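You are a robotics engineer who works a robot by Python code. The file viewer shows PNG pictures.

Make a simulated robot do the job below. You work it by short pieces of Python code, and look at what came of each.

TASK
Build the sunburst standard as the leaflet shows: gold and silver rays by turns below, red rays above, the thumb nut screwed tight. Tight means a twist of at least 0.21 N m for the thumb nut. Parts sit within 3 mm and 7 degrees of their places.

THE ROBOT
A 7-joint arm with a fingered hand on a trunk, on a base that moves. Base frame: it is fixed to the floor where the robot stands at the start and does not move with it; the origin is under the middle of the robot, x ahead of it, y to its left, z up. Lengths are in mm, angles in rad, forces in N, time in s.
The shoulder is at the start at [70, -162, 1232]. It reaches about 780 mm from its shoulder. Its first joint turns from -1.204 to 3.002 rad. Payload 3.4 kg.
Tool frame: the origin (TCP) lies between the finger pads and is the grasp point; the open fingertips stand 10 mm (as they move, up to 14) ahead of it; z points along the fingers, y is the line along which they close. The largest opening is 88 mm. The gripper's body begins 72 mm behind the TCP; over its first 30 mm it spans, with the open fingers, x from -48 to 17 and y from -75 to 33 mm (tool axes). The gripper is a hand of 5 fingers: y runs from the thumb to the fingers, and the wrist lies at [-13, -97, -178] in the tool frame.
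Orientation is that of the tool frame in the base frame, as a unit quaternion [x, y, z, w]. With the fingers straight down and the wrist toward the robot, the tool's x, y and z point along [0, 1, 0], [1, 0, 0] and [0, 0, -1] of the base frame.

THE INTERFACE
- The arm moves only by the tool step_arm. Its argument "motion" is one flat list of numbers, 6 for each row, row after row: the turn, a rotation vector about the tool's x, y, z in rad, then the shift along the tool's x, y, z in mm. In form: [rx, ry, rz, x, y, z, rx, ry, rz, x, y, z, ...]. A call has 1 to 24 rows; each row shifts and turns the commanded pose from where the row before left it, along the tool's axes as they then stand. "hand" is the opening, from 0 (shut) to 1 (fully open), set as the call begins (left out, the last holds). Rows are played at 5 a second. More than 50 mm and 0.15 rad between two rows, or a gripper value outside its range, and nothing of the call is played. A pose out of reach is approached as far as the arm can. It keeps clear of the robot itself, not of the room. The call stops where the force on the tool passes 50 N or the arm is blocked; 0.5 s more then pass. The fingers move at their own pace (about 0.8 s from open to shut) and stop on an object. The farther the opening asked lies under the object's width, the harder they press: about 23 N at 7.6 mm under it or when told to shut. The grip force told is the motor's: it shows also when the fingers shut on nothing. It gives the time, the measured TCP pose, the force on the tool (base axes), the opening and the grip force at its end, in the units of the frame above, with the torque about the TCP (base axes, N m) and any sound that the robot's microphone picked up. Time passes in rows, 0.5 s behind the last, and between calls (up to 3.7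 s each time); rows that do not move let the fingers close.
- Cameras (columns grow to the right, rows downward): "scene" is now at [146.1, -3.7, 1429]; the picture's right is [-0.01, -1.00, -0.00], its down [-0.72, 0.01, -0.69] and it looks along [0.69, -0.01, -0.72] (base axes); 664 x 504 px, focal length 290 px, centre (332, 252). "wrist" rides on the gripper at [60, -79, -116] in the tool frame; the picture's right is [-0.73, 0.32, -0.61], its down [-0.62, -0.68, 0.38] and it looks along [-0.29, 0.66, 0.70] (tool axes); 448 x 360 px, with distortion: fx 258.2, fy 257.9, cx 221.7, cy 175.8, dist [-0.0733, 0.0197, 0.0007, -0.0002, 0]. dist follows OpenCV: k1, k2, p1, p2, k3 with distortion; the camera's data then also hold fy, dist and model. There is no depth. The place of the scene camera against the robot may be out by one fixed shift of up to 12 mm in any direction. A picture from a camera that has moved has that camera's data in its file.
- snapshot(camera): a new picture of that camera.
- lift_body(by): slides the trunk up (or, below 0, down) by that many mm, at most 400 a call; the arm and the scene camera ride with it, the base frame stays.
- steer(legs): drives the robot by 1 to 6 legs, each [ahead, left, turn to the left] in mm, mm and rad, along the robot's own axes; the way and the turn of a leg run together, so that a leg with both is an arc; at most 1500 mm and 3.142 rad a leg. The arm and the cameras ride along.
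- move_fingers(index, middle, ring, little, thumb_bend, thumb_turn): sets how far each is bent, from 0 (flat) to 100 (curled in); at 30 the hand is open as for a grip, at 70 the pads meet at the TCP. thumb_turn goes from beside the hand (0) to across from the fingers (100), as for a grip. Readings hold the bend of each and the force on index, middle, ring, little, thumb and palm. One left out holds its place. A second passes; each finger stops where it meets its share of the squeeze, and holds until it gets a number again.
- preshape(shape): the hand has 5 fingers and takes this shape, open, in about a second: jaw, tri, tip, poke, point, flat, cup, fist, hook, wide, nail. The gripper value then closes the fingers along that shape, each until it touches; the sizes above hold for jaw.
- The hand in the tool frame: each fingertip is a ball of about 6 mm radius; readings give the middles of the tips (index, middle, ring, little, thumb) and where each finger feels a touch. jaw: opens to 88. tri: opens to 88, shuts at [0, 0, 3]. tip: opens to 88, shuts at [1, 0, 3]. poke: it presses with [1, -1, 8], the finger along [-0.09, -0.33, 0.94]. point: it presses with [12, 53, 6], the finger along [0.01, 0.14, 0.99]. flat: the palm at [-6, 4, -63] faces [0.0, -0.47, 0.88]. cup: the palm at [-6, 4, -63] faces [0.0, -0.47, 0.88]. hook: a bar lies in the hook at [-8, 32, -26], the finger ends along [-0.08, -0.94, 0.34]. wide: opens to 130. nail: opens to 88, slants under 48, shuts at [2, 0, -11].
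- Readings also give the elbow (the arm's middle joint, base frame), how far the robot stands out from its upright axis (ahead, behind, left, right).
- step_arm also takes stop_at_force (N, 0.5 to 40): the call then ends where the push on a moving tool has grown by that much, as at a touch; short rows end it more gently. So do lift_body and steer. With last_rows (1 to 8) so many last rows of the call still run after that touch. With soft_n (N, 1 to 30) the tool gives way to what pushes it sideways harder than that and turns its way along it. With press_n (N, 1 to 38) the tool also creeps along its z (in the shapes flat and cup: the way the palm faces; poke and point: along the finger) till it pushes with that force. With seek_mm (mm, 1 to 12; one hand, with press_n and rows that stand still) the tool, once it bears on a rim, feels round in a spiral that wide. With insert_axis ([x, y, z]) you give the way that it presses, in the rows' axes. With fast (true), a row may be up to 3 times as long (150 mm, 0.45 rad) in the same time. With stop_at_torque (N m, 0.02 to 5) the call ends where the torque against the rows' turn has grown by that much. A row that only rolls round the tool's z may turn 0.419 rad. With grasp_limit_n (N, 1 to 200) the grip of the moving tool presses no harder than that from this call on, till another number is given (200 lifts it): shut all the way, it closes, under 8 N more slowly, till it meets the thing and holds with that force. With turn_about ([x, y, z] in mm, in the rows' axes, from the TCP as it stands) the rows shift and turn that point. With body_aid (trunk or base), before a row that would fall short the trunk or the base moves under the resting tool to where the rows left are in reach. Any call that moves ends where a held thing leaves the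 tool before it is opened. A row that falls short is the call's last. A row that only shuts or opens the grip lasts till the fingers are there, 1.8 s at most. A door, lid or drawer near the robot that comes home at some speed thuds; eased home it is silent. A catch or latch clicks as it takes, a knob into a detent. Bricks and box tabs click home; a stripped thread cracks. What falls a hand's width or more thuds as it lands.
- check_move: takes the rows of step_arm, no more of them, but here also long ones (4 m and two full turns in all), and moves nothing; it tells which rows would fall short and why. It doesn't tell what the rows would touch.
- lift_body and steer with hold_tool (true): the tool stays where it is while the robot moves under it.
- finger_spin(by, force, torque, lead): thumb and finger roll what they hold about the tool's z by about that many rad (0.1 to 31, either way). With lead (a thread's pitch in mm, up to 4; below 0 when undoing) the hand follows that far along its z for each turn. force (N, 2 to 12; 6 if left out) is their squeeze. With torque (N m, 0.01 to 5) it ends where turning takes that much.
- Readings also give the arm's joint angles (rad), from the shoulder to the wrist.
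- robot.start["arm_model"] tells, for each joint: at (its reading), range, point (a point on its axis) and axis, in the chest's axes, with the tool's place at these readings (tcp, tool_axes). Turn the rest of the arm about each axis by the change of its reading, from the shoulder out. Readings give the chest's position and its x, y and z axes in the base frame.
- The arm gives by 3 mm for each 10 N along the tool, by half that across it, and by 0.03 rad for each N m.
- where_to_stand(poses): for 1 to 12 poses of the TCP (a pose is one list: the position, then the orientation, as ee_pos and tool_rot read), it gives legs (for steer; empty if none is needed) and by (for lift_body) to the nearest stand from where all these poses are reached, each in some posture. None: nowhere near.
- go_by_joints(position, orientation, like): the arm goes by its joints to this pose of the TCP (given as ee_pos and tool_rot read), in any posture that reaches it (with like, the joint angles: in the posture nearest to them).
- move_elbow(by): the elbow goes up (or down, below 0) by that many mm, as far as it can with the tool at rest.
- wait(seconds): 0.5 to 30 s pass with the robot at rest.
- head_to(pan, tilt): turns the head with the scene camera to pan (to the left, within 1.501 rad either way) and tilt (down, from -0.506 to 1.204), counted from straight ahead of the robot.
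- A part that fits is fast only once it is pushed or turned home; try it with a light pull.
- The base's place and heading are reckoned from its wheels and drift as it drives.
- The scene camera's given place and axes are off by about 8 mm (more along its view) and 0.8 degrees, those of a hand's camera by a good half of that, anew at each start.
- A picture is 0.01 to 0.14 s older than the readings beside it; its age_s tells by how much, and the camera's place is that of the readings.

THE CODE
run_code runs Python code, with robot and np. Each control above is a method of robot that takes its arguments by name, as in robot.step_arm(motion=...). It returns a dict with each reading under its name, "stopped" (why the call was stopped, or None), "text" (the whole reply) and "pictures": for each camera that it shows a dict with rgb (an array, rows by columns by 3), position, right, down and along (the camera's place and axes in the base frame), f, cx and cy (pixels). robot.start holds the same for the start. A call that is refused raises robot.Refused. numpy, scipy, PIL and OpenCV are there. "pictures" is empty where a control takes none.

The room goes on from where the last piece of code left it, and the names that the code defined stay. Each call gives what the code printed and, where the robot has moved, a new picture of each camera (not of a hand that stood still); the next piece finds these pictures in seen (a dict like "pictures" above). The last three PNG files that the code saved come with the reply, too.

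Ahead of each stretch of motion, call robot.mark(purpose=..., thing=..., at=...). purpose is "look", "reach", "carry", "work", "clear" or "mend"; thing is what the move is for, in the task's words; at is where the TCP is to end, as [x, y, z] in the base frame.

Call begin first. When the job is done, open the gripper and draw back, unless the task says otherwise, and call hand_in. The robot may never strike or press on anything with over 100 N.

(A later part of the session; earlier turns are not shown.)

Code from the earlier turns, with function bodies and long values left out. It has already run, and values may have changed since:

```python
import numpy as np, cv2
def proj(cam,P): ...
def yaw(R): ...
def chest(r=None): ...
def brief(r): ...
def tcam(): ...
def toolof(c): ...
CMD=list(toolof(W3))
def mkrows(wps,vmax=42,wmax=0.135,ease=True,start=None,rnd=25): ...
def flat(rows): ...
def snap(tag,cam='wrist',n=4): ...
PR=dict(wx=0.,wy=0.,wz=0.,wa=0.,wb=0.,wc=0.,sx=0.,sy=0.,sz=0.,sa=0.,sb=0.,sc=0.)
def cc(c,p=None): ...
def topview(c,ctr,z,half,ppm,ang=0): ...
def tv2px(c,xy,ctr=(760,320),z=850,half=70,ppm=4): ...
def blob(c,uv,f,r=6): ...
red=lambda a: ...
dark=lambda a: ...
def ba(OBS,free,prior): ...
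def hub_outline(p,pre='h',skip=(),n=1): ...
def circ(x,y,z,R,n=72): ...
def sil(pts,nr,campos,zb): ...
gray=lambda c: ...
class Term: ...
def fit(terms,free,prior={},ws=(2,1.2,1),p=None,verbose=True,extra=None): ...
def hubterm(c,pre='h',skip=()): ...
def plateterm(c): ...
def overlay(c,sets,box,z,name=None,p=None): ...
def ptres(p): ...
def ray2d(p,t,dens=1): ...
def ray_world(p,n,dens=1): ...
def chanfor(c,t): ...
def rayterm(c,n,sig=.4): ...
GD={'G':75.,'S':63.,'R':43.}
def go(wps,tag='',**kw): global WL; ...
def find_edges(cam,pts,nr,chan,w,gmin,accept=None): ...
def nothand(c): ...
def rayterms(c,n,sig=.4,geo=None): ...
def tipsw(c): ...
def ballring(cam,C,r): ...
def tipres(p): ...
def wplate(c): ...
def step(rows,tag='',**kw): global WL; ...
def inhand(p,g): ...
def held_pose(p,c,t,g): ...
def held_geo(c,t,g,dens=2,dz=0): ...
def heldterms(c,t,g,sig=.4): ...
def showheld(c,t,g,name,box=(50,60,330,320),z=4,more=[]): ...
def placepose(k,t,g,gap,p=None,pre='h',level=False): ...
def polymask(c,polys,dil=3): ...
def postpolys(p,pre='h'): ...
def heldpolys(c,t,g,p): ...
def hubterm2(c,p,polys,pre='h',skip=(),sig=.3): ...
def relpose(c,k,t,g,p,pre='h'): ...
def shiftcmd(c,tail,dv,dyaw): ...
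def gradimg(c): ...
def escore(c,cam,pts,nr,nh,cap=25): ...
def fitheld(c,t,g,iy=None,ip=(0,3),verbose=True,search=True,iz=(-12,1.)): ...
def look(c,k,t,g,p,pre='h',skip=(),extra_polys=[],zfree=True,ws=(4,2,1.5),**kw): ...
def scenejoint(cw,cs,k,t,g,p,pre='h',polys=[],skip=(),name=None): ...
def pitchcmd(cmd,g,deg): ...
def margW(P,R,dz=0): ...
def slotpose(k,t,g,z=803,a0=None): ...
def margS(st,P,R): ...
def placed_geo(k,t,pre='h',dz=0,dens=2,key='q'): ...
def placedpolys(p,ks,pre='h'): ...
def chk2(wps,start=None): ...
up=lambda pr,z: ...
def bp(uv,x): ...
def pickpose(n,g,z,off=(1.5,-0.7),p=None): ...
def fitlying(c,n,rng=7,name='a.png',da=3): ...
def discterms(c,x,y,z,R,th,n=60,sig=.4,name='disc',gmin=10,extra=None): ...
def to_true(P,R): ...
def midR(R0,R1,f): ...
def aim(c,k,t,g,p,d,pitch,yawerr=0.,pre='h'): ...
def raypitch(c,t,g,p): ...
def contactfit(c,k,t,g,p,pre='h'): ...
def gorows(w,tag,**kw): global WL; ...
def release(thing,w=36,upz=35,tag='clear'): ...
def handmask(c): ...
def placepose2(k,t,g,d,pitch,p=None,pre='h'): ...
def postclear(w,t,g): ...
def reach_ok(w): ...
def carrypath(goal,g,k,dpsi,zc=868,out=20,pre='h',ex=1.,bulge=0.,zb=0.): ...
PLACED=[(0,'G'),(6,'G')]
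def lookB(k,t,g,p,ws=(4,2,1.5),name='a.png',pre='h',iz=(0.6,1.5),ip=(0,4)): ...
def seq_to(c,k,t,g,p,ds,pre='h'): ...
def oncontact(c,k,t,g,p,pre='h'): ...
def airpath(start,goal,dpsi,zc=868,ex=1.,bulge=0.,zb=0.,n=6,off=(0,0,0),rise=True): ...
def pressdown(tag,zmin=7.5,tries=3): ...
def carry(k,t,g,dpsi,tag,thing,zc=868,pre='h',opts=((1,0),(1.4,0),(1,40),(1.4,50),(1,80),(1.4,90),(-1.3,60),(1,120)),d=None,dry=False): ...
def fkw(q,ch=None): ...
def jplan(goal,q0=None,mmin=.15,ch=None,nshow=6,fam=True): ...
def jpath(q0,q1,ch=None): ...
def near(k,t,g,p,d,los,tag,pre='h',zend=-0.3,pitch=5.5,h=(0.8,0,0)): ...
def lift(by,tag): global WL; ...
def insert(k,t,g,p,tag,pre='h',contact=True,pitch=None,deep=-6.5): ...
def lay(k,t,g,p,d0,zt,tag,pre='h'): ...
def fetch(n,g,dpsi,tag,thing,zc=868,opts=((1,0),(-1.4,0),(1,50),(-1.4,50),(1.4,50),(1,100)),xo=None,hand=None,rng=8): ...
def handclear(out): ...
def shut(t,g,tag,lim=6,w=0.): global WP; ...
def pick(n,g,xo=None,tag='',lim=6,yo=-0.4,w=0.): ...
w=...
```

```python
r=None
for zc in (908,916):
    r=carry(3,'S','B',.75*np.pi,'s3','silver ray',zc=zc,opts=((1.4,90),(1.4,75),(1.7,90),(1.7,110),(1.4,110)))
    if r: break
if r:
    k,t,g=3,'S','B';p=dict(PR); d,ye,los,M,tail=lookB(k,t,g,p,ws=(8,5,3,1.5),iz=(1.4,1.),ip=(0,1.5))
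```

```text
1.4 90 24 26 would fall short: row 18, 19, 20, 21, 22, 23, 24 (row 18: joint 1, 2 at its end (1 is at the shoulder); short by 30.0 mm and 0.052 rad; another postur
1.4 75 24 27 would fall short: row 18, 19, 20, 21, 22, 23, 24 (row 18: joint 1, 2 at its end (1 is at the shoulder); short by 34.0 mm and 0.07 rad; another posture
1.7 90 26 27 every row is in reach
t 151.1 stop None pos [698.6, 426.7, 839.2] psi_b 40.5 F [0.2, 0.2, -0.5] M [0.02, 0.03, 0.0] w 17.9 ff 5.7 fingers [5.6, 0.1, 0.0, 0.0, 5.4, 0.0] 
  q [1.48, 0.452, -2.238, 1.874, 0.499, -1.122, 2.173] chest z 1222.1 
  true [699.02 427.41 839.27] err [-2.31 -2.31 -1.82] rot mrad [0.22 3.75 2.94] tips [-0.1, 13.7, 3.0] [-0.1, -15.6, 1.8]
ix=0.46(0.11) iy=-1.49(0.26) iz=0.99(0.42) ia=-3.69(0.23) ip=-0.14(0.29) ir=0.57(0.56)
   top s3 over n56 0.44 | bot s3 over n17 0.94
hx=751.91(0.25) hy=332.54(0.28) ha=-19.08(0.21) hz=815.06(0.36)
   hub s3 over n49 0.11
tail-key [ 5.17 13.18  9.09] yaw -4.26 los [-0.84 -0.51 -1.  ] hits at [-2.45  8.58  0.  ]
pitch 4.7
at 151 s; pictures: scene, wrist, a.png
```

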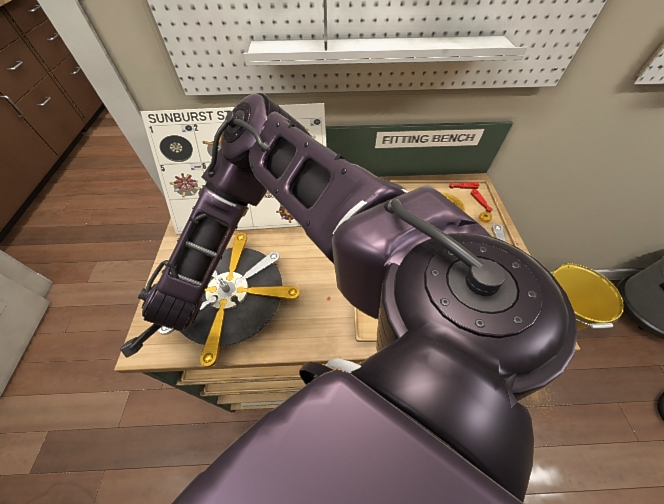

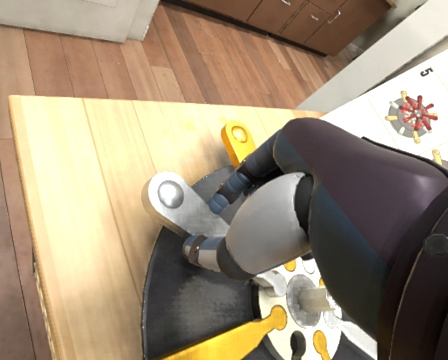

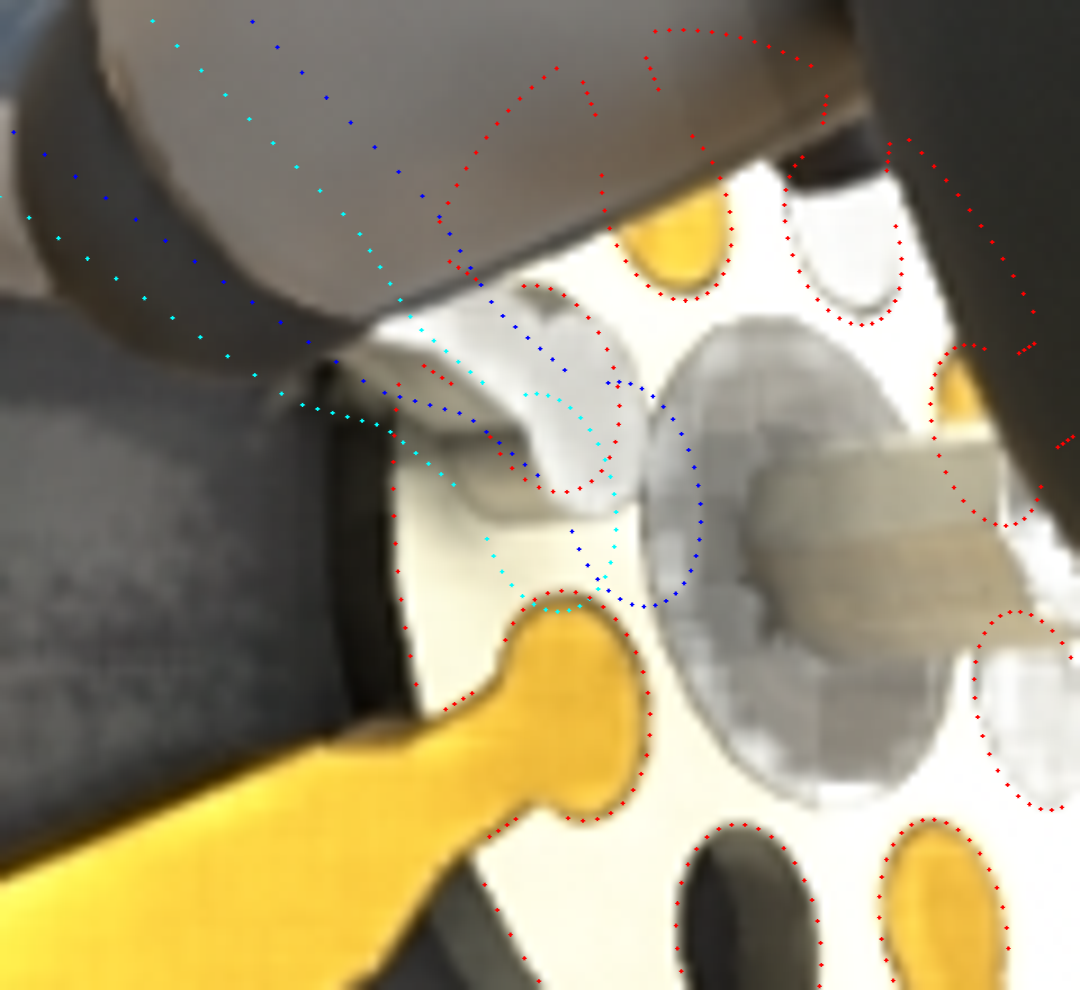

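```python
def lookC(k,t,g,p,ws=(4,2,1.5),name='a.png',pre='h',iz=(1.4,1.),ip=(0,1.5),init=None):
    if init:PR.update(init)
    o=look(WL,k,t,g,p,pre=pre,extra_polys=placedpolys(p,PLACED,pre),ws=ws,iz=iz,ip=ip,search=False);print('pitch %.1f'%raypitch(WL,t,g,p))
    u,v=proj(cc(WL),o[4])[0].astype(int);u=min(max(u,60),388);v=min(max(v,55),305)
    showheld(WL,t,g,name,(u-60,v-55,u+60,v+55),9,[(hub_outline(p,pre,n=2)[0],(255,0,0))]);return o
d,ye,los,M,tail=lookC(k,t,g,p,init=dict(ix=.3,iy=-1,iz=1.4,ia=1,ip=0,ir=0))
showheld(WL,t,g,'b.png',(120,150,330,330),5)
```

```text
ix=0.39(0.11) iy=-1.09(0.24) iz=0.21(0.39) ia=-0.01(0.19) ip=-1.40(0.26) ir=2.47(0.49)
   top s3 over n43 0.26 | bot s3 over n17 0.28
hx=751.96(0.25) hy=332.48(0.29) ha=-19.06(0.21) hz=814.98(0.36)
   hub s3 over n47 0.11
tail-key [5.24 8.32 8.3 ] yaw -0.59 los [-0.83 -0.54 -1.  ] hits at [-1.68  3.87  0.  ]
pitch 5.9
at 151 s; pictures: a.png, b.png
```

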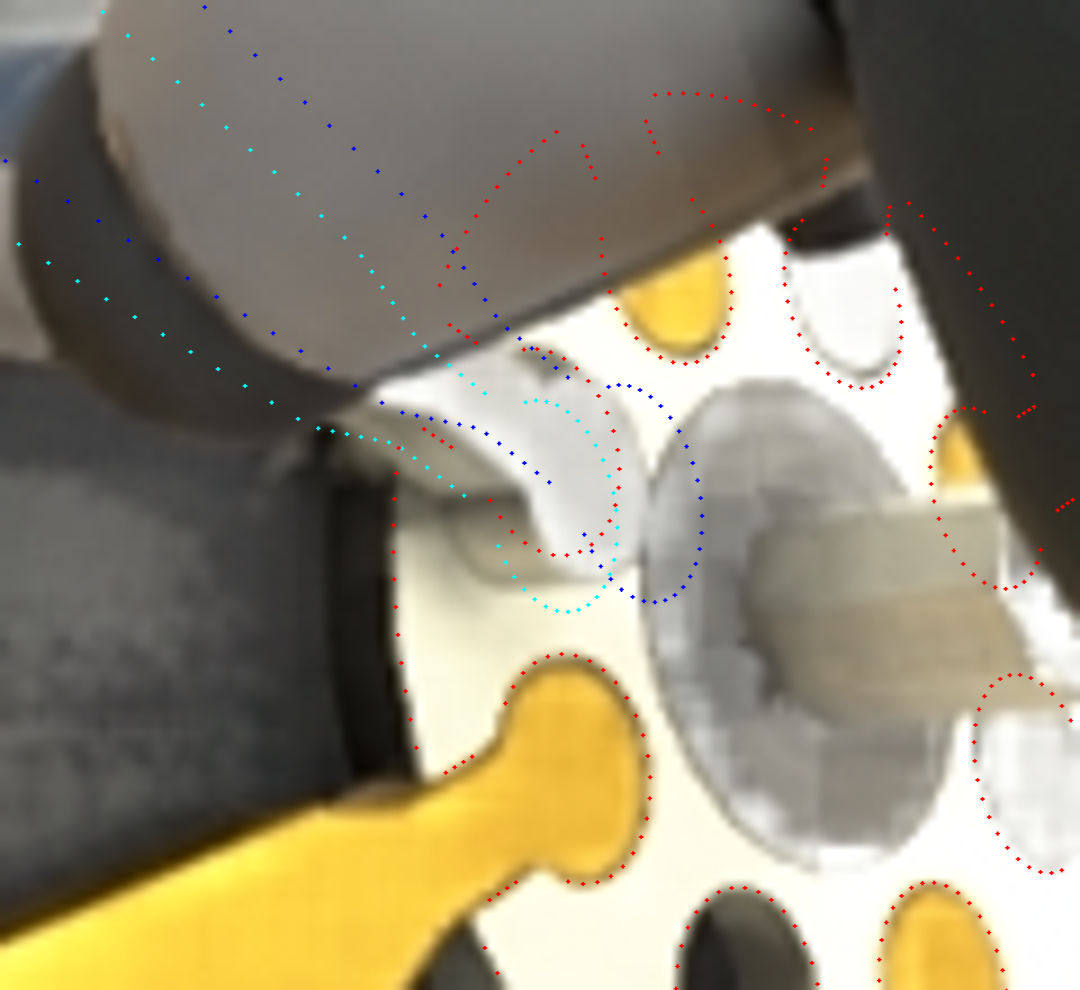

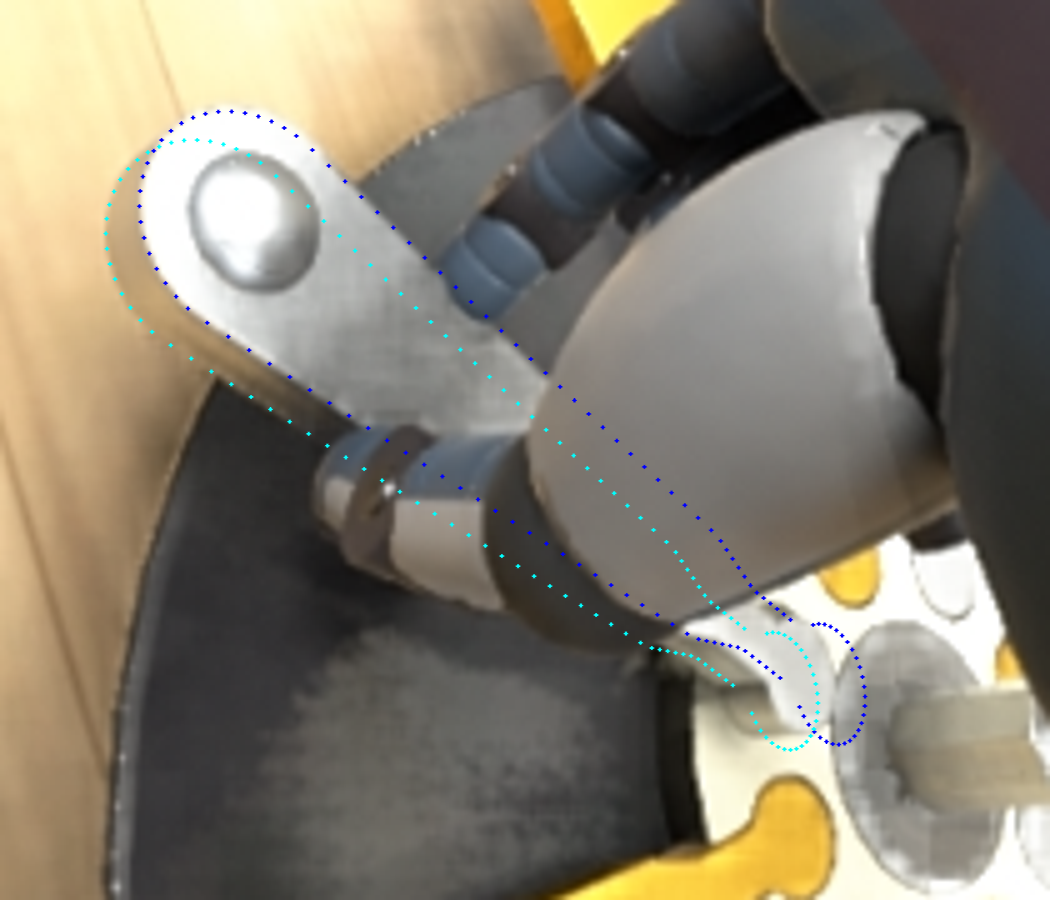

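```python
def fitheld2(c,t,g,ipr=(-9,4),iar=(-5,5),iz=(1.4,.7),gm=None):
    """search on yaw and pitch with the head's edges weighted up"""
    tp=np.array(c['fingertips'],float);iy=(tp[0,1]+tp[4,1])/2+0.15
    cam=cc(c);nh=nothand(c);g0=held_geo(c,t,g);g1=held_geo(c,t,g,dz=1);q=dict(PR);q.update(iz=iz[0],ir=0,iy=iy)
    pts,nr=g0(q);near=((cam['position']-pts)*nr).sum(1)>25;res=[];ix0=PR['ix']
    for ia in np.arange(iar[0],iar[1]+.1,.5):
        for ip in np.arange(ipr[0],ipr[1]+.1,.75):
            for ix in (ix0-.8,ix0,ix0+.8):
                q.update(ia=ia,ip=ip,ix=ix);a,b=g0(q);a1,b1=g1(q)
                res.append((escore(c,cam,np.vstack([a,a1[near]]),np.vstack([b,b1[near]]),nh),ia,ip,ix))
    res.sort(reverse=True);print([tuple(round(float(v),1) for v in x) for x in res[:6]])
    _,ia,ip,ix=res[0];PR.update(ia=ia,ip=ip,ix=ix,iz=iz[0],ir=0,iy=iy);return ip
ip_=fitheld2(WL,t,g)
d,ye,los,M,tail=lookC(k,t,g,p,init=dict(ix=.3,iy=-.8,iz=1.4,ia=1.5,ip=-4.5,ir=0),ip=(-4.5,3))
showheld(WL,t,g,'b.png',(120,150,330,330),5)
```

```text
[(17.9, 0.5, -4.5, 0.4), (17.9, 1.0, -4.5, 0.4), (17.7, 0.0, -3.8, 0.4), (17.5, 0.5, -3.8, 0.4), (17.3, 1.0, -5.2, 0.4), (17.3, 0.5, -5.2, 0.4)]
ix=0.64(0.09) iy=-0.77(0.23) iz=1.25(0.37) ia=0.81(0.15) ip=-4.46(0.23) ir=0.97(0.45)
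   top s3 over n62 0.25 | bot s3 over n22 0.53
hx=751.96(0.25) hy=332.48(0.29) ha=-19.06(0.21) hz=814.98(0.36)
   hub s3 over n47 0.11
tail-key [6.51 6.76 3.4 ] yaw 0.21 los [-0.8  -0.53 -1.  ] hits at [3.8  4.96 0.  ]
pitch 9.0
at 151 s; pictures: a.png, b.png
```

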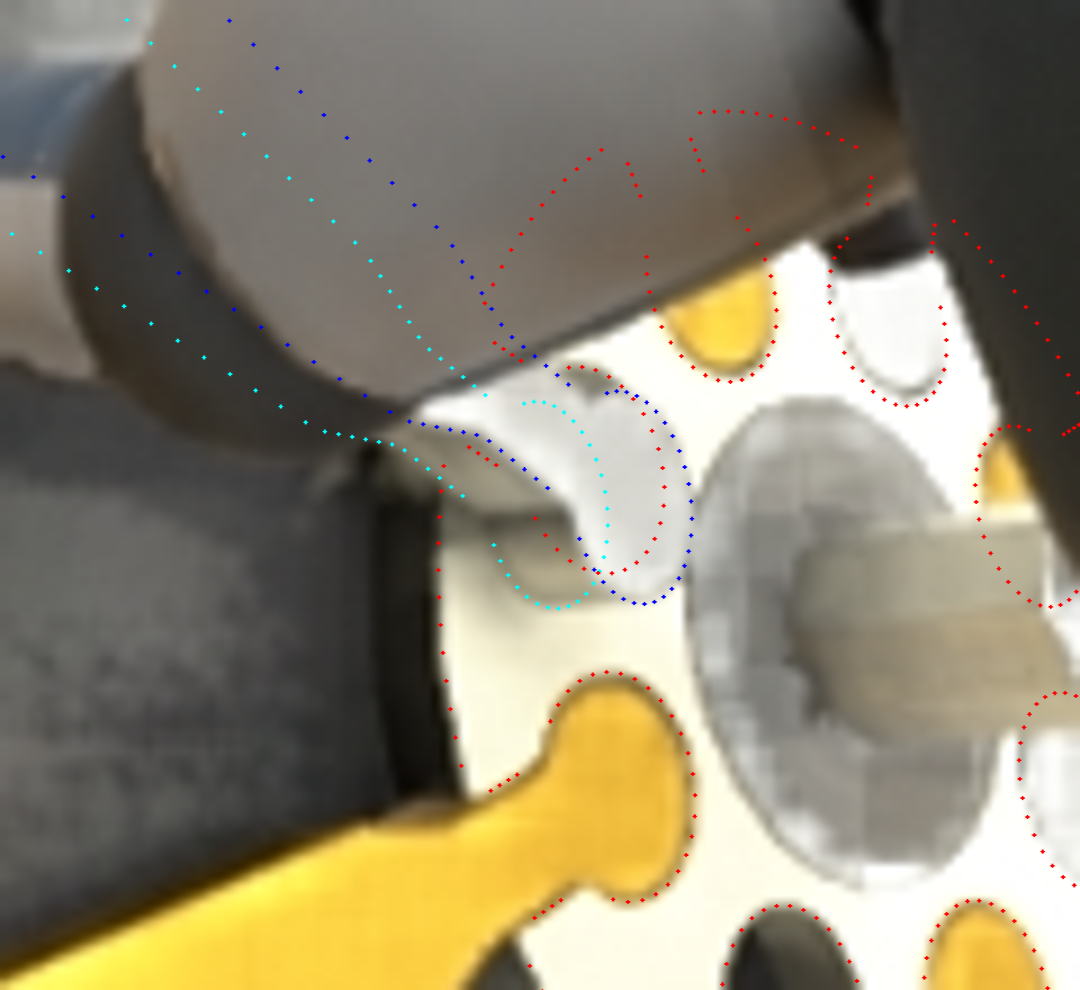

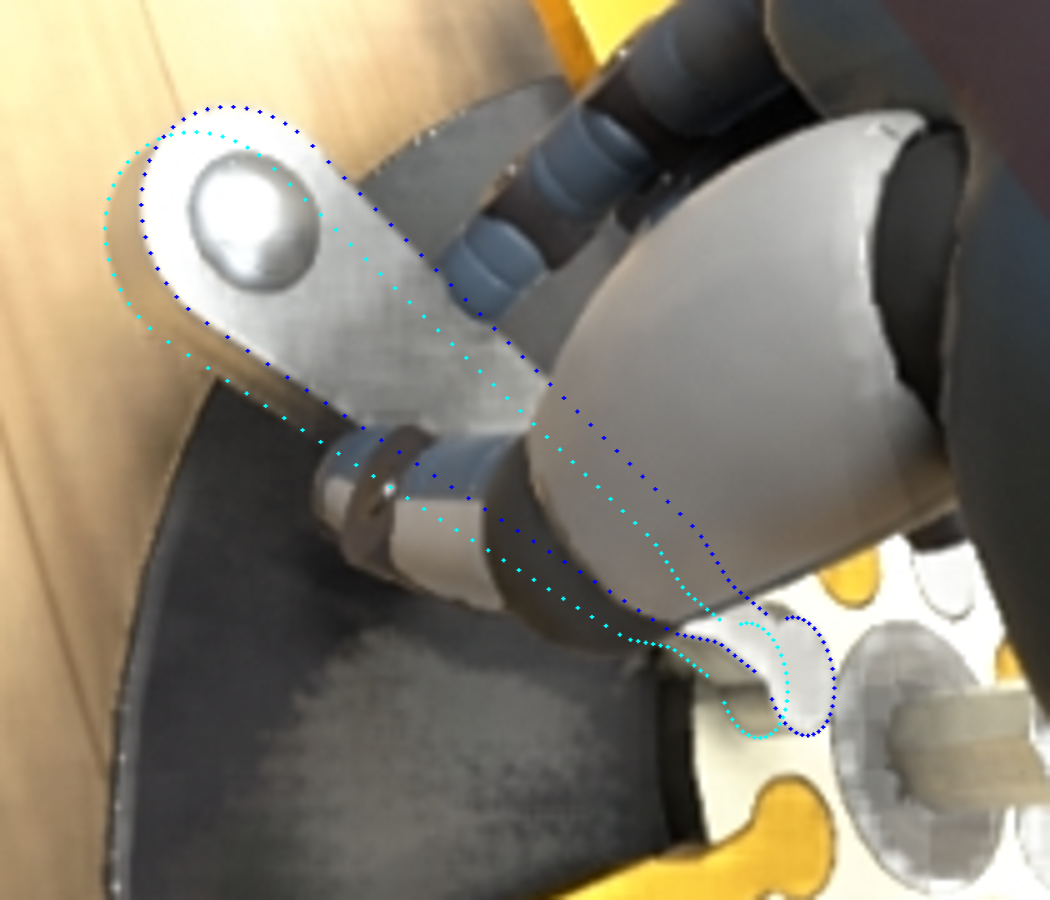

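```python
r=near(k,t,g,p,d,los,'s3')
ip_=fitheld2(WL,t,g)
d,ye,los,M,tail=lookC(k,t,g,p,ip=(ip_,2.5))
```

```text
t 152.2 stop None pos [706.9, 425.9, 831.3] psi_b 40.5 F [0.3, 0.2, -0.3] M [0.01, 0.04, 0.0] w 17.9 ff 6.0 fingers [5.4, 0.0, 0.0, 0.1, 5.5, 0.0] 
  q [1.471, 0.421, -2.248, 1.815, 0.538, -1.129, 2.128] chest z 1222.1 
  true [706.46 427.03 829.64] tips [-0.1, 13.7, 3.0] [-0.1, -15.6, 1.8]
  err [-3.42 -1.52 -3.35]
[(19.1, 0.0, -3.0, 0.6), (19.1, 0.5, -3.0, 0.6), (19.0, 1.5, -3.8, 0.6), (19.0, 1.0, -3.8, 0.6), (18.7, 1.0, -3.0, 0.6), (18.7, 0.5, -3.8, -0.2)]
ix=0.61(0.11) iy=-0.76(0.24) iz=1.21(0.39) ia=0.69(0.16) ip=-3.36(0.23) ir=0.78(0.47)
   top s3 near n61 0.25 | bot s3 near n14 0.63
hx=750.58(0.26) hy=333.19(0.28) ha=-18.96(0.24) hz=815.28(0.35)
   hub s3 near n40 0.11
tail-key [ 0.23 -0.57 -0.77] yaw -0.04 los [-0.91 -0.56 -1.  ] hits at [ 0.93 -0.15  0.  ]
pitch 4.5
at 152 s; pictures: scene, wrist, a.png
```

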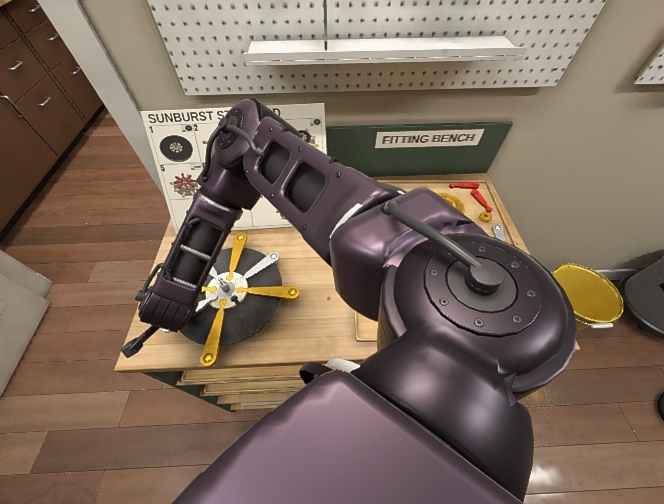

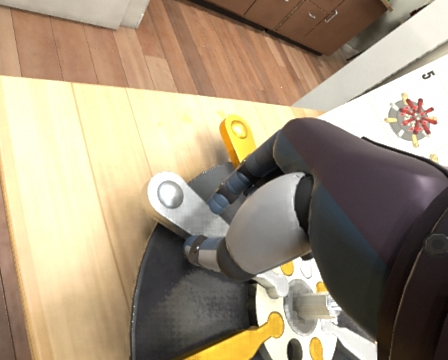

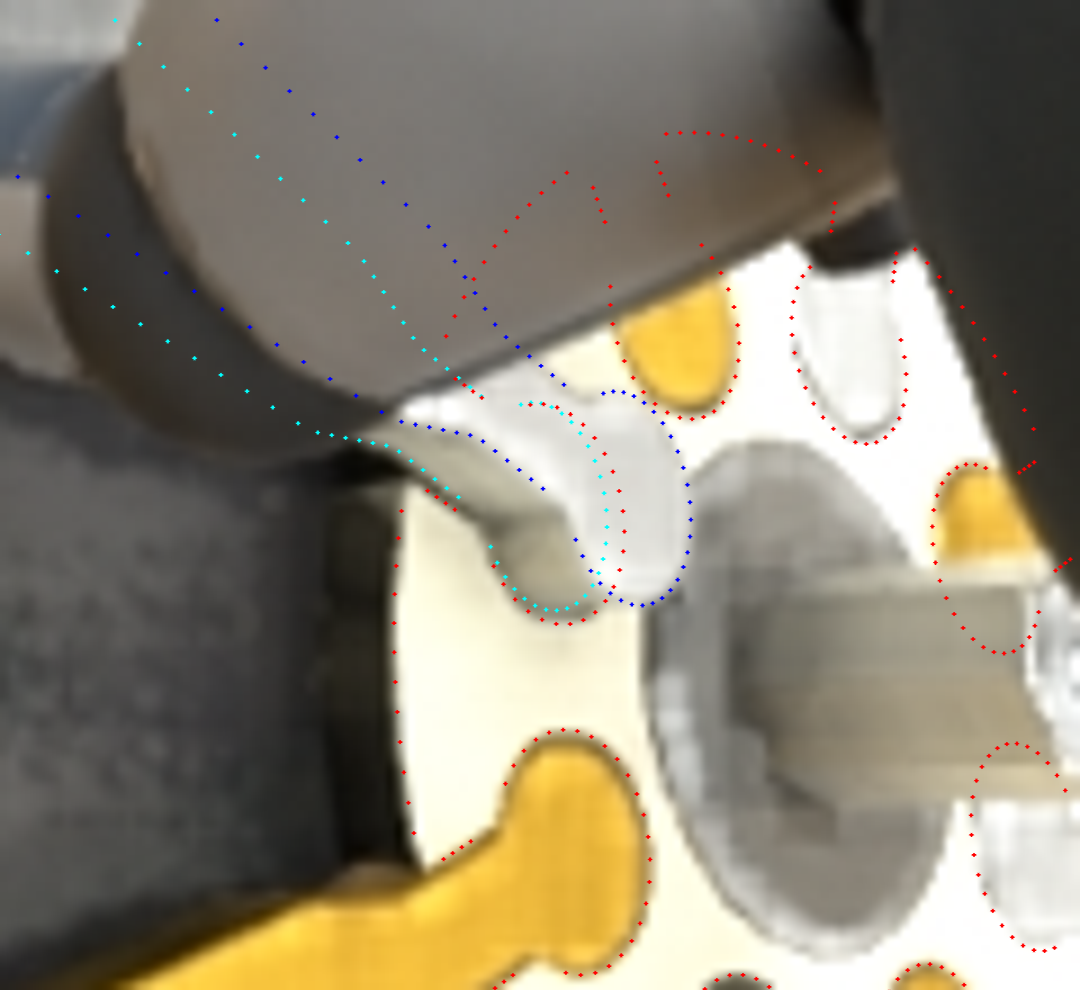

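```python
r=insert(k,t,g,p,'s3')
ip_=fitheld2(WL,t,g,ipr=(-7,6))
d,ye,los,M,tail=lookC(k,t,g,p,ip=(ip_,2.5))
```

```text
on contact [1.28 0.07 0.39]
t 153.6 stop None pos [708.1, 425.3, 822.6] psi_b 40.5 F [-2.1, 2.0, 0.8] M [0.01, -0.01, -0.05] w 17.5 ff 6.0 fingers [5.5, 0.0, 0.1, 0.0, 5.4, 0.1] 
  q [1.421, 0.426, -2.199, 1.791, 0.534, -1.164, 2.068] chest z 1221.4 
  true [706.7  424.01 822.62] tips [-0.1, 13.7, 3.0] [0.9, -16.1, 2.2]
  err [-3.61 -3.73 -1.61]
[(19.8, 0.5, 1.2, 1.4), (19.4, 1.0, 0.5, 1.4), (19.3, 0.0, 1.2, 1.4), (19.2, 0.0, 2.0, 1.4), (19.2, 0.5, 0.5, 1.4), (19.1, 1.5, 0.5, 1.4)]
ix=1.67(0.10) iy=-1.12(0.22) iz=1.02(0.36) ia=0.18(0.16) ip=0.71(0.25) ir=0.61(0.44)
   top s3 in n65 0.30 | bot s3 in n19 0.28
hx=751.21(0.27) hy=330.24(0.26) ha=-18.73(0.15) hz=816.13(0.32)
   hub s3 in n59 0.17
tail-key [ 0.37  0.59 -1.31] yaw -0.72 los [-1.   -0.58 -1.  ] hits at [1.68 1.35 0.  ]
pitch -1.1
at 154 s; pictures: scene, wrist, a.png
```

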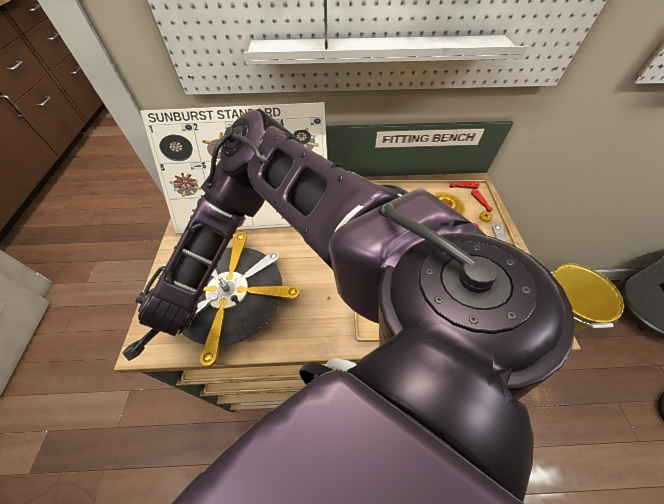

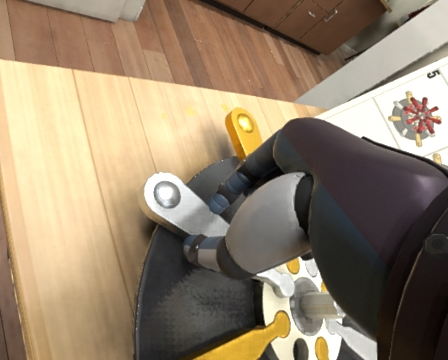

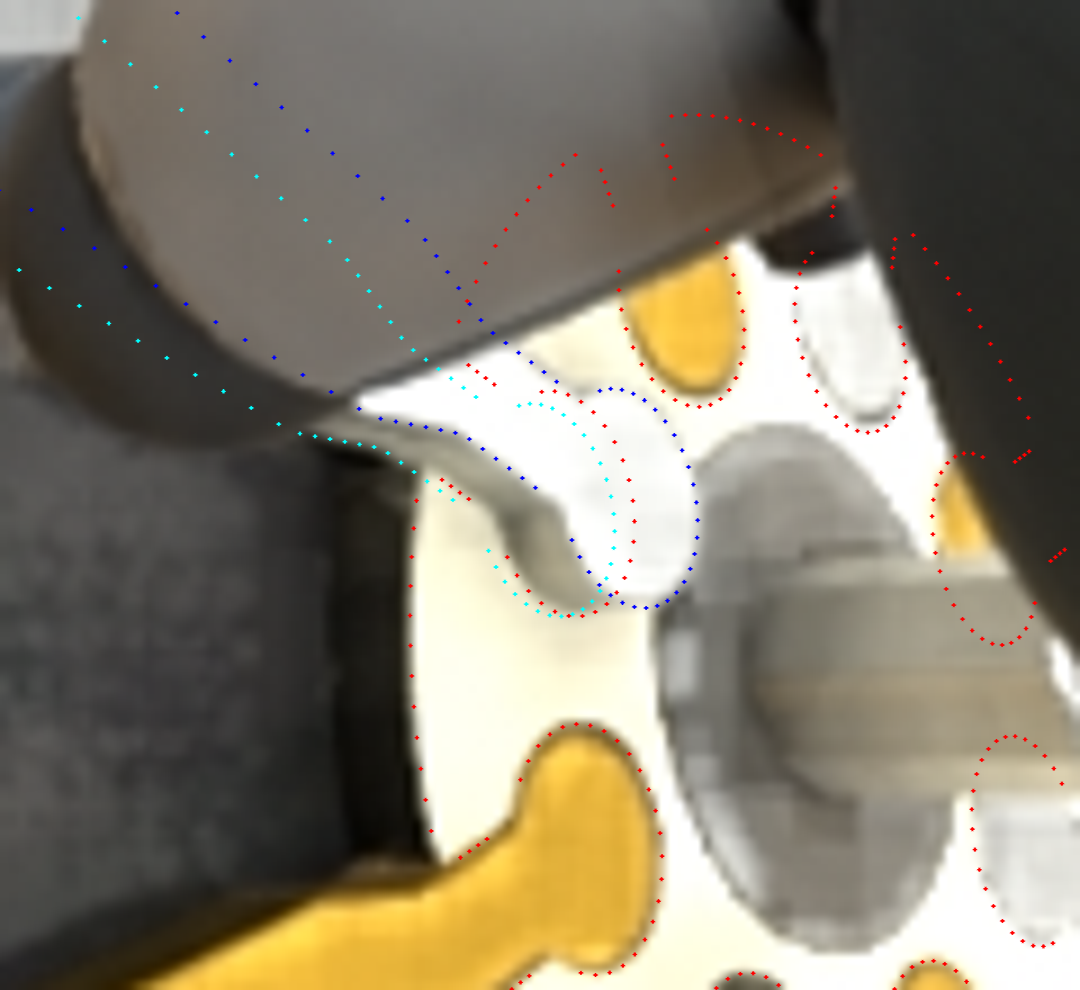

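```python
ds=[[1.3,.5,-1.8,-.5],[1.8,.4,-3.5,.7],[1.7,.3,-5.5,1.6],[1.6,.3,-7.2,2.2]]
r=gorows(seq_to(WL,k,t,g,p,ds),'s3 in2')
ip_=fitheld2(WL,t,g,ipr=(-5,8))
d,ye,los,M,tail=lookC(k,t,g,p,ip=(ip_,2.5))
```

```text
t 154.7 stop None pos [705.3, 425.7, 819.1] psi_b 41.0 F [0.0, -0.5, 0.2] M [0.03, -0.02, 0.02] w 17.2 ff 5.6 fingers [5.5, 0.0, 0.0, 0.0, 5.6, 0.0] 
  q [1.403, 0.459, -2.19, 1.803, 0.48, -1.121, 2.094] chest z 1221.5 
  true [706.39 424.45 818.7 ] tips [-0.1, 13.7, 3.0] [0.1, -15.5, 3.4]
  err [-3.06 -3.63 -3.79]
[(17.5, 1.0, 1.8, 0.9), (17.4, 0.5, 2.5, 0.9), (17.2, 0.0, 3.2, 0.9), (16.9, 0.5, 1.8, 0.9), (16.9, -0.5, 3.2, 0.9), (16.9, 1.5, 1.8, 0.9)]
ix=0.79(0.10) iy=-0.91(0.22) iz=1.39(0.37) ia=0.64(0.16) ip=1.91(0.25) ir=0.53(0.45)
   top s3 in2 n63 0.16 | bot s3 in2 n13 0.27
hx=751.21(0.30) hy=331.24(0.29) ha=-19.10(0.27) hz=815.47(0.39)
   hub s3 in2 n36 0.08
tail-key [-0.58  0.04 -7.2 ] yaw 0.47 los [-0.91 -0.58 -1.  ] hits at [5.98 4.22 0.  ]
pitch 0.7
at 155 s; pictures: scene, wrist, a.png
```

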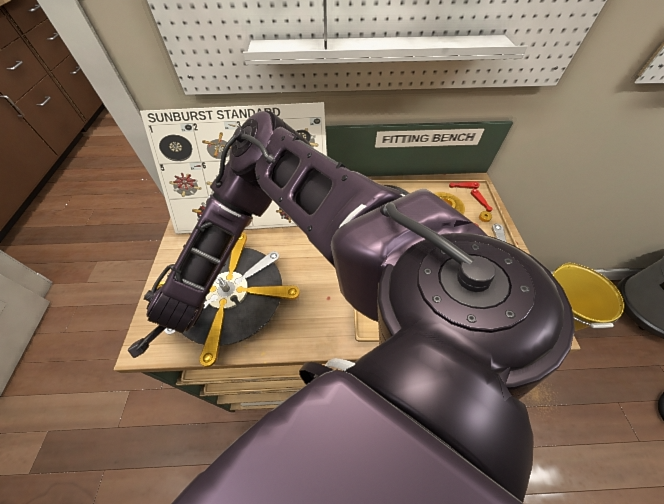

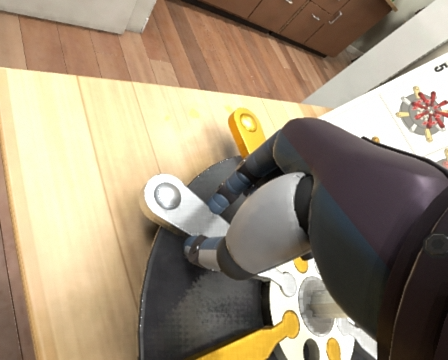

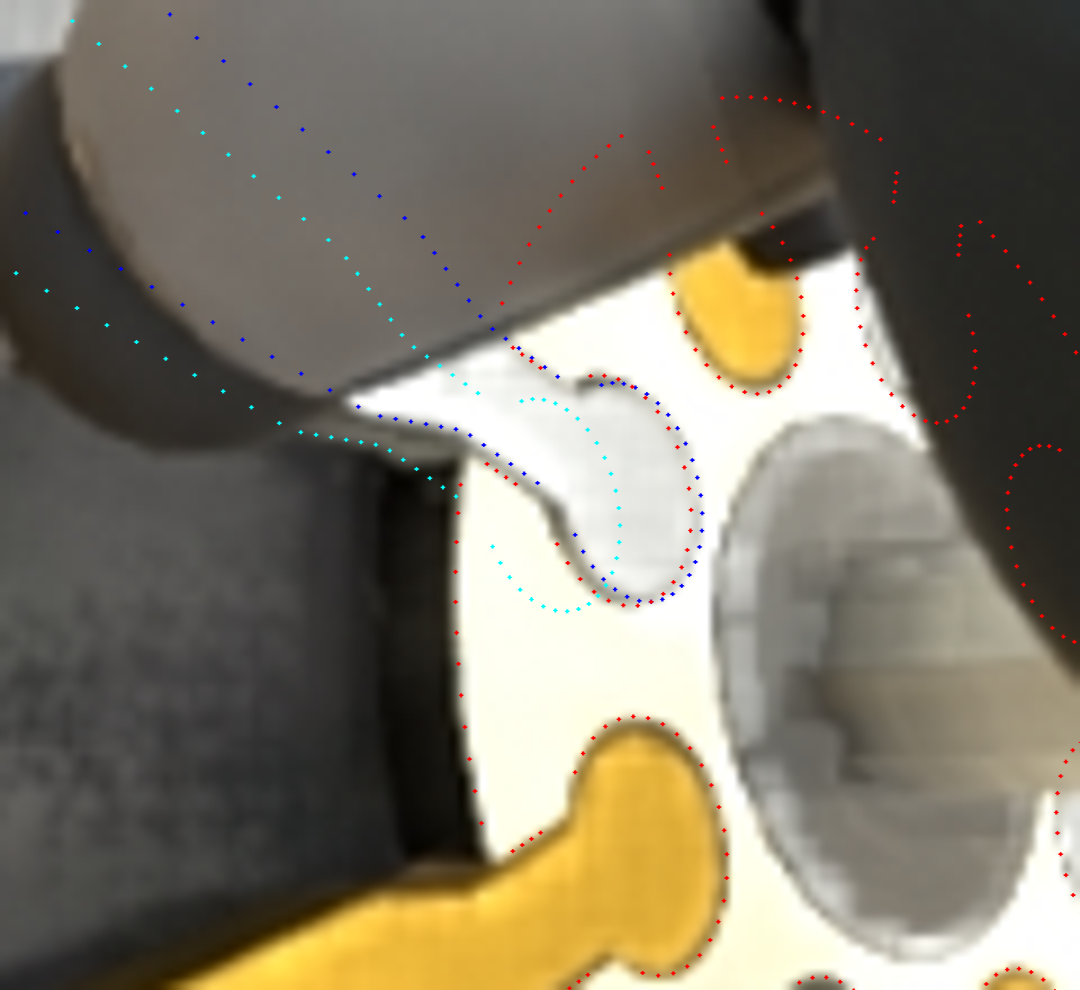

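```python
r=release('silver ray',w=31,upz=38,tag='s3 clear');PLACED.append((3,'S'))
overlay(WL,[],(0,0,448,360),2,'a.png')
CMD[:]=toolof(WL);a=pickpose('S4','B',821,(-1,-.4))
for zc in (908,890):
  for ex,bu in ((-1.7,90),(-1.4,90),(-1.4,50),(1,80),(1,120),(-1.7,60)):
    w=airpath(CMD,a,-.75*np.pi,zc=zc,ex=ex,bulge=bu);rows,out=mkrows(w);print(zc,ex,bu,len(rows),handclear(out),reach_ok(w+[up(a,-25)])[:150])
```

```text
t 156.9 stop None pos [707.6, 427.0, 858.5] psi_b 40.9 F [-0.9, -0.1, 0.2] M [0.02, 0.0, -0.01] w 33.1 ff 0.0 fingers [0.0, 0.0, 0.0, 0.0, 0.0, 0.1] 
  q [1.503, 0.461, -2.178, 1.88, 0.588, -1.196, 2.04] chest z 1221.9 
  true [707.66 426.88 858.26] tips [0.0, 22.3, 3.1] [-0.2, -22.7, 3.2]
  err [-1.79 -1.2  -2.23]
908 -1.7 90 27 10 every row is in reach
908 -1.4 90 26 10 every row is in reach
908 -1.4 50 26 12 every row is in reach
908 1 80 24 12 every row is in reach
908 1 120 24 21 every row is in reach
908 -1.7 60 27 12 every row is in reach
890 -1.7 90 26 17 every row is in reach
890 -1.4 90 25 17 every row is in reach
890 -1.4 50 25 20 every row is in reach
890 1 80 23 17 every row is in reach
890 1 120 24 24 every row is in reach
890 -1.7 60 26 20 every row is in reach
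at 157 s; pictures: scene, wrist, a.png
```

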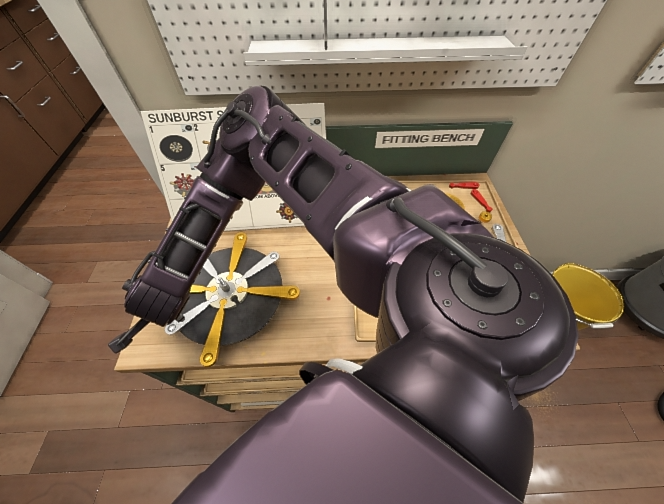

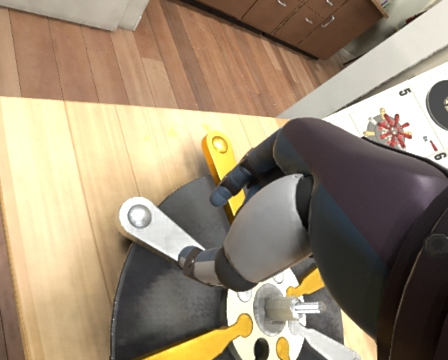

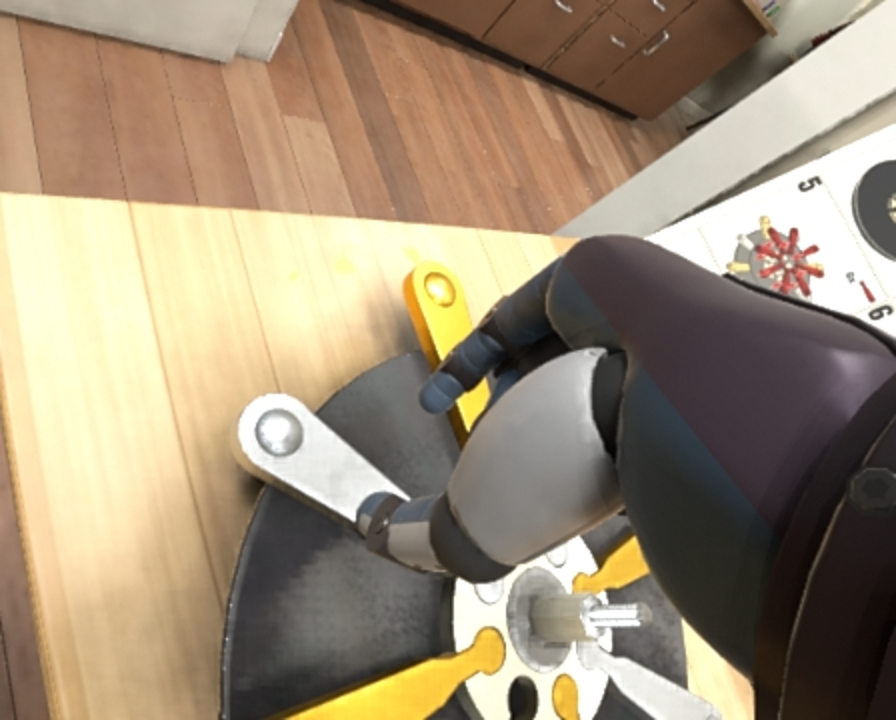

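```python
def dense(out,n=6):
    o=[]
    for (P0,R0),(P1,R1) in zip(out[:-1],out[1:]):
        for f in np.arange(n)/n:o.append((P0+(P1-P0)*f,midR(R0,R1,f)))
    return o+[out[-1]]
_handclear=handclear
def handclear(out):return _handclear(dense(out))
def postclear(w,t,g):
    rows,out=mkrows(w);o,Mi=inhand(PR,g);best=1e9
    for P,R in dense(out):
        pts=[P+R@(o+Mi[:,0]*(x-GD[t])) for x in np.linspace(0,PR[t+'L'],8)]+[P+R@np.array(v,float) for v in ((0,25,0),(0,-25,0),(0,45,-30),(0,-50,-30),(-40,0,-40),(-40,30,-40))]
        for q in pts:
            dz=max(0,q[2]-8-872);best=min(best,np.hypot(np.hypot(q[0]-PR['hx'],q[1]-PR['hy']),dz))
    return len(rows),round(best)
for zc in (868,925):
  for ex,bu in ((1,0),(-1.4,0),(-1.4,40),(1,40),(1.4,40),(1,80),(-1.4,80)):
    w=airpath(CMD,a,-.75*np.pi,zc=zc,ex=ex,bulge=bu)
    if zc>900:
        w=[(np.array([P[0],P[1],min(P[2],868+ (P[1]+370)*0.1)]) if i<len(w)-1 else P,R) for i,(P,R) in enumerate(w)]
    rows,out=mkrows(w);print(zc,ex,bu,len(rows),handclear(out),reach_ok(w+[up(a,-25)])[:150])
```

```text
868 1 0 22 4 would fall short: row 6, 7, 11 (row 6: joint 3, 6 at its end (1 is at the shoulder); short by 22.0 mm and 0.07 rad; another posture of the arm reaches
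868 -1.4 0 24 4 would fall short: row 8 (row 8: joint 3, 6 at its end (1 is at the shoulder); short by 41.0 mm and 0.105 rad; another posture of the arm reaches the l
868 -1.4 40 24 7 every row is in reach
868 1 40 22 8 every row is in reach
868 1.4 40 23 2 would fall short: row 9, 10, 13 (row 9: joint 3, 6 at its end (1 is at the shoulder); short by 21.0 mm and 0.07 rad; another posture of the arm reache
868 1 80 22 6 every row is in reach
868 -1.4 80 24 3 every row is in reach
925 1 0 23 32 would fall short: row 7, 8, 9, 10, 12 (row 7: joint 3, 6 at its end (1 is at the shoulder); short by 32.0 mm and 0.087 rad; another posture of the arm
925 -1.4 0 25 33 would fall short: row 8, 9, 10, 11, 12, 13 (row 8: joint 3, 6 at its end (1 is at the shoulder); short by 43.0 mm and 0.105 rad; another posture of th
925 -1.4 40 25 27 every row is in reach
925 1 40 23 26 would fall short: row 8, 9, 10, 12 (row 8: joint 3, 6 at its end (1 is at the shoulder); short by 21.0 mm and 0.052 rad; another posture of the arm re
925 1.4 40 25 24 would fall short: row 9, 10, 11, 12, 13, 14, 15, 16, 17, 18, 19, 20, 21, 22, 23, 24 (row 9: joint 3, 6 at its end (1 is at the shoulder); short by 32.
925 1 80 23 25 would fall short: row 11 (row 11: joint 3, 6 at its end (1 is at the shoulder); short by 19.0 mm and 0.07 rad; another posture of the arm reaches the 
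925 -1.4 80 25 24 every row is in reach
at 157 s; pictures: scene, wrist
```

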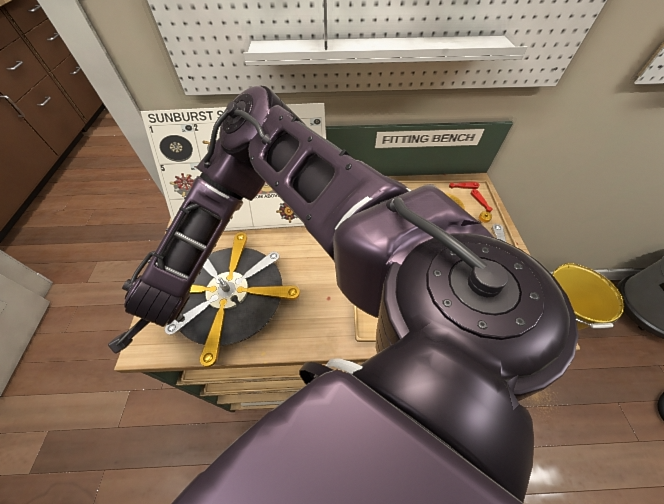

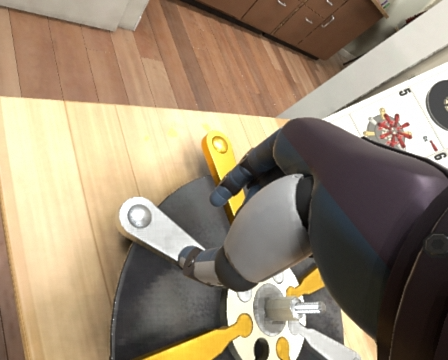

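```python
w=airpath(CMD,a,-.75*np.pi,zc=925,ex=-1.4,bulge=40)
w=[(np.array([P[0],P[1],min(P[2],868+ (P[1]+370)*0.1)]) if i<len(w)-1 else P,R) for i,(P,R) in enumerate(w)]
robot.mark(purpose='reach',thing='silver ray',at=[float(x) for x in a[0]-[0,0,25]])
r=go(w,'s4 hover',vmax=48,wmax=.149)
if r:fitlying(WL,'S4',rng=8)
```

```text
t 159.1 stop None pos [739.6, 124.6, 913.6] psi_b 4.7 F [-0.7, -0.2, 0.3] M [0.0, 0.02, 0.01] w 33.1 ff 0.1 fingers [0.0, 0.0, 0.0, 0.0, 0.1, 0.0] 
  q [1.89, 1.438, -2.525, 2.442, 0.473, -1.414, 2.096] chest z 1217.3 
  true [739.09 125.23 914.31] err [ 28.56 494.12  93.31] rot mrad [  12.4    -1.89 1777.73] tips [0.0, 22.3, 3.1] [-0.2, -22.7, 3.2]
S4x=634.35(0.00) S4y=-345.67(0.00) S4a=-25.52(0.00)
   S4 s4 hover n0 0.00 | S4b s4 hover n0 0.00
moved by -7.1 -5.9 -3.0
at 159 s; pictures: scene, wrist, a.png
```

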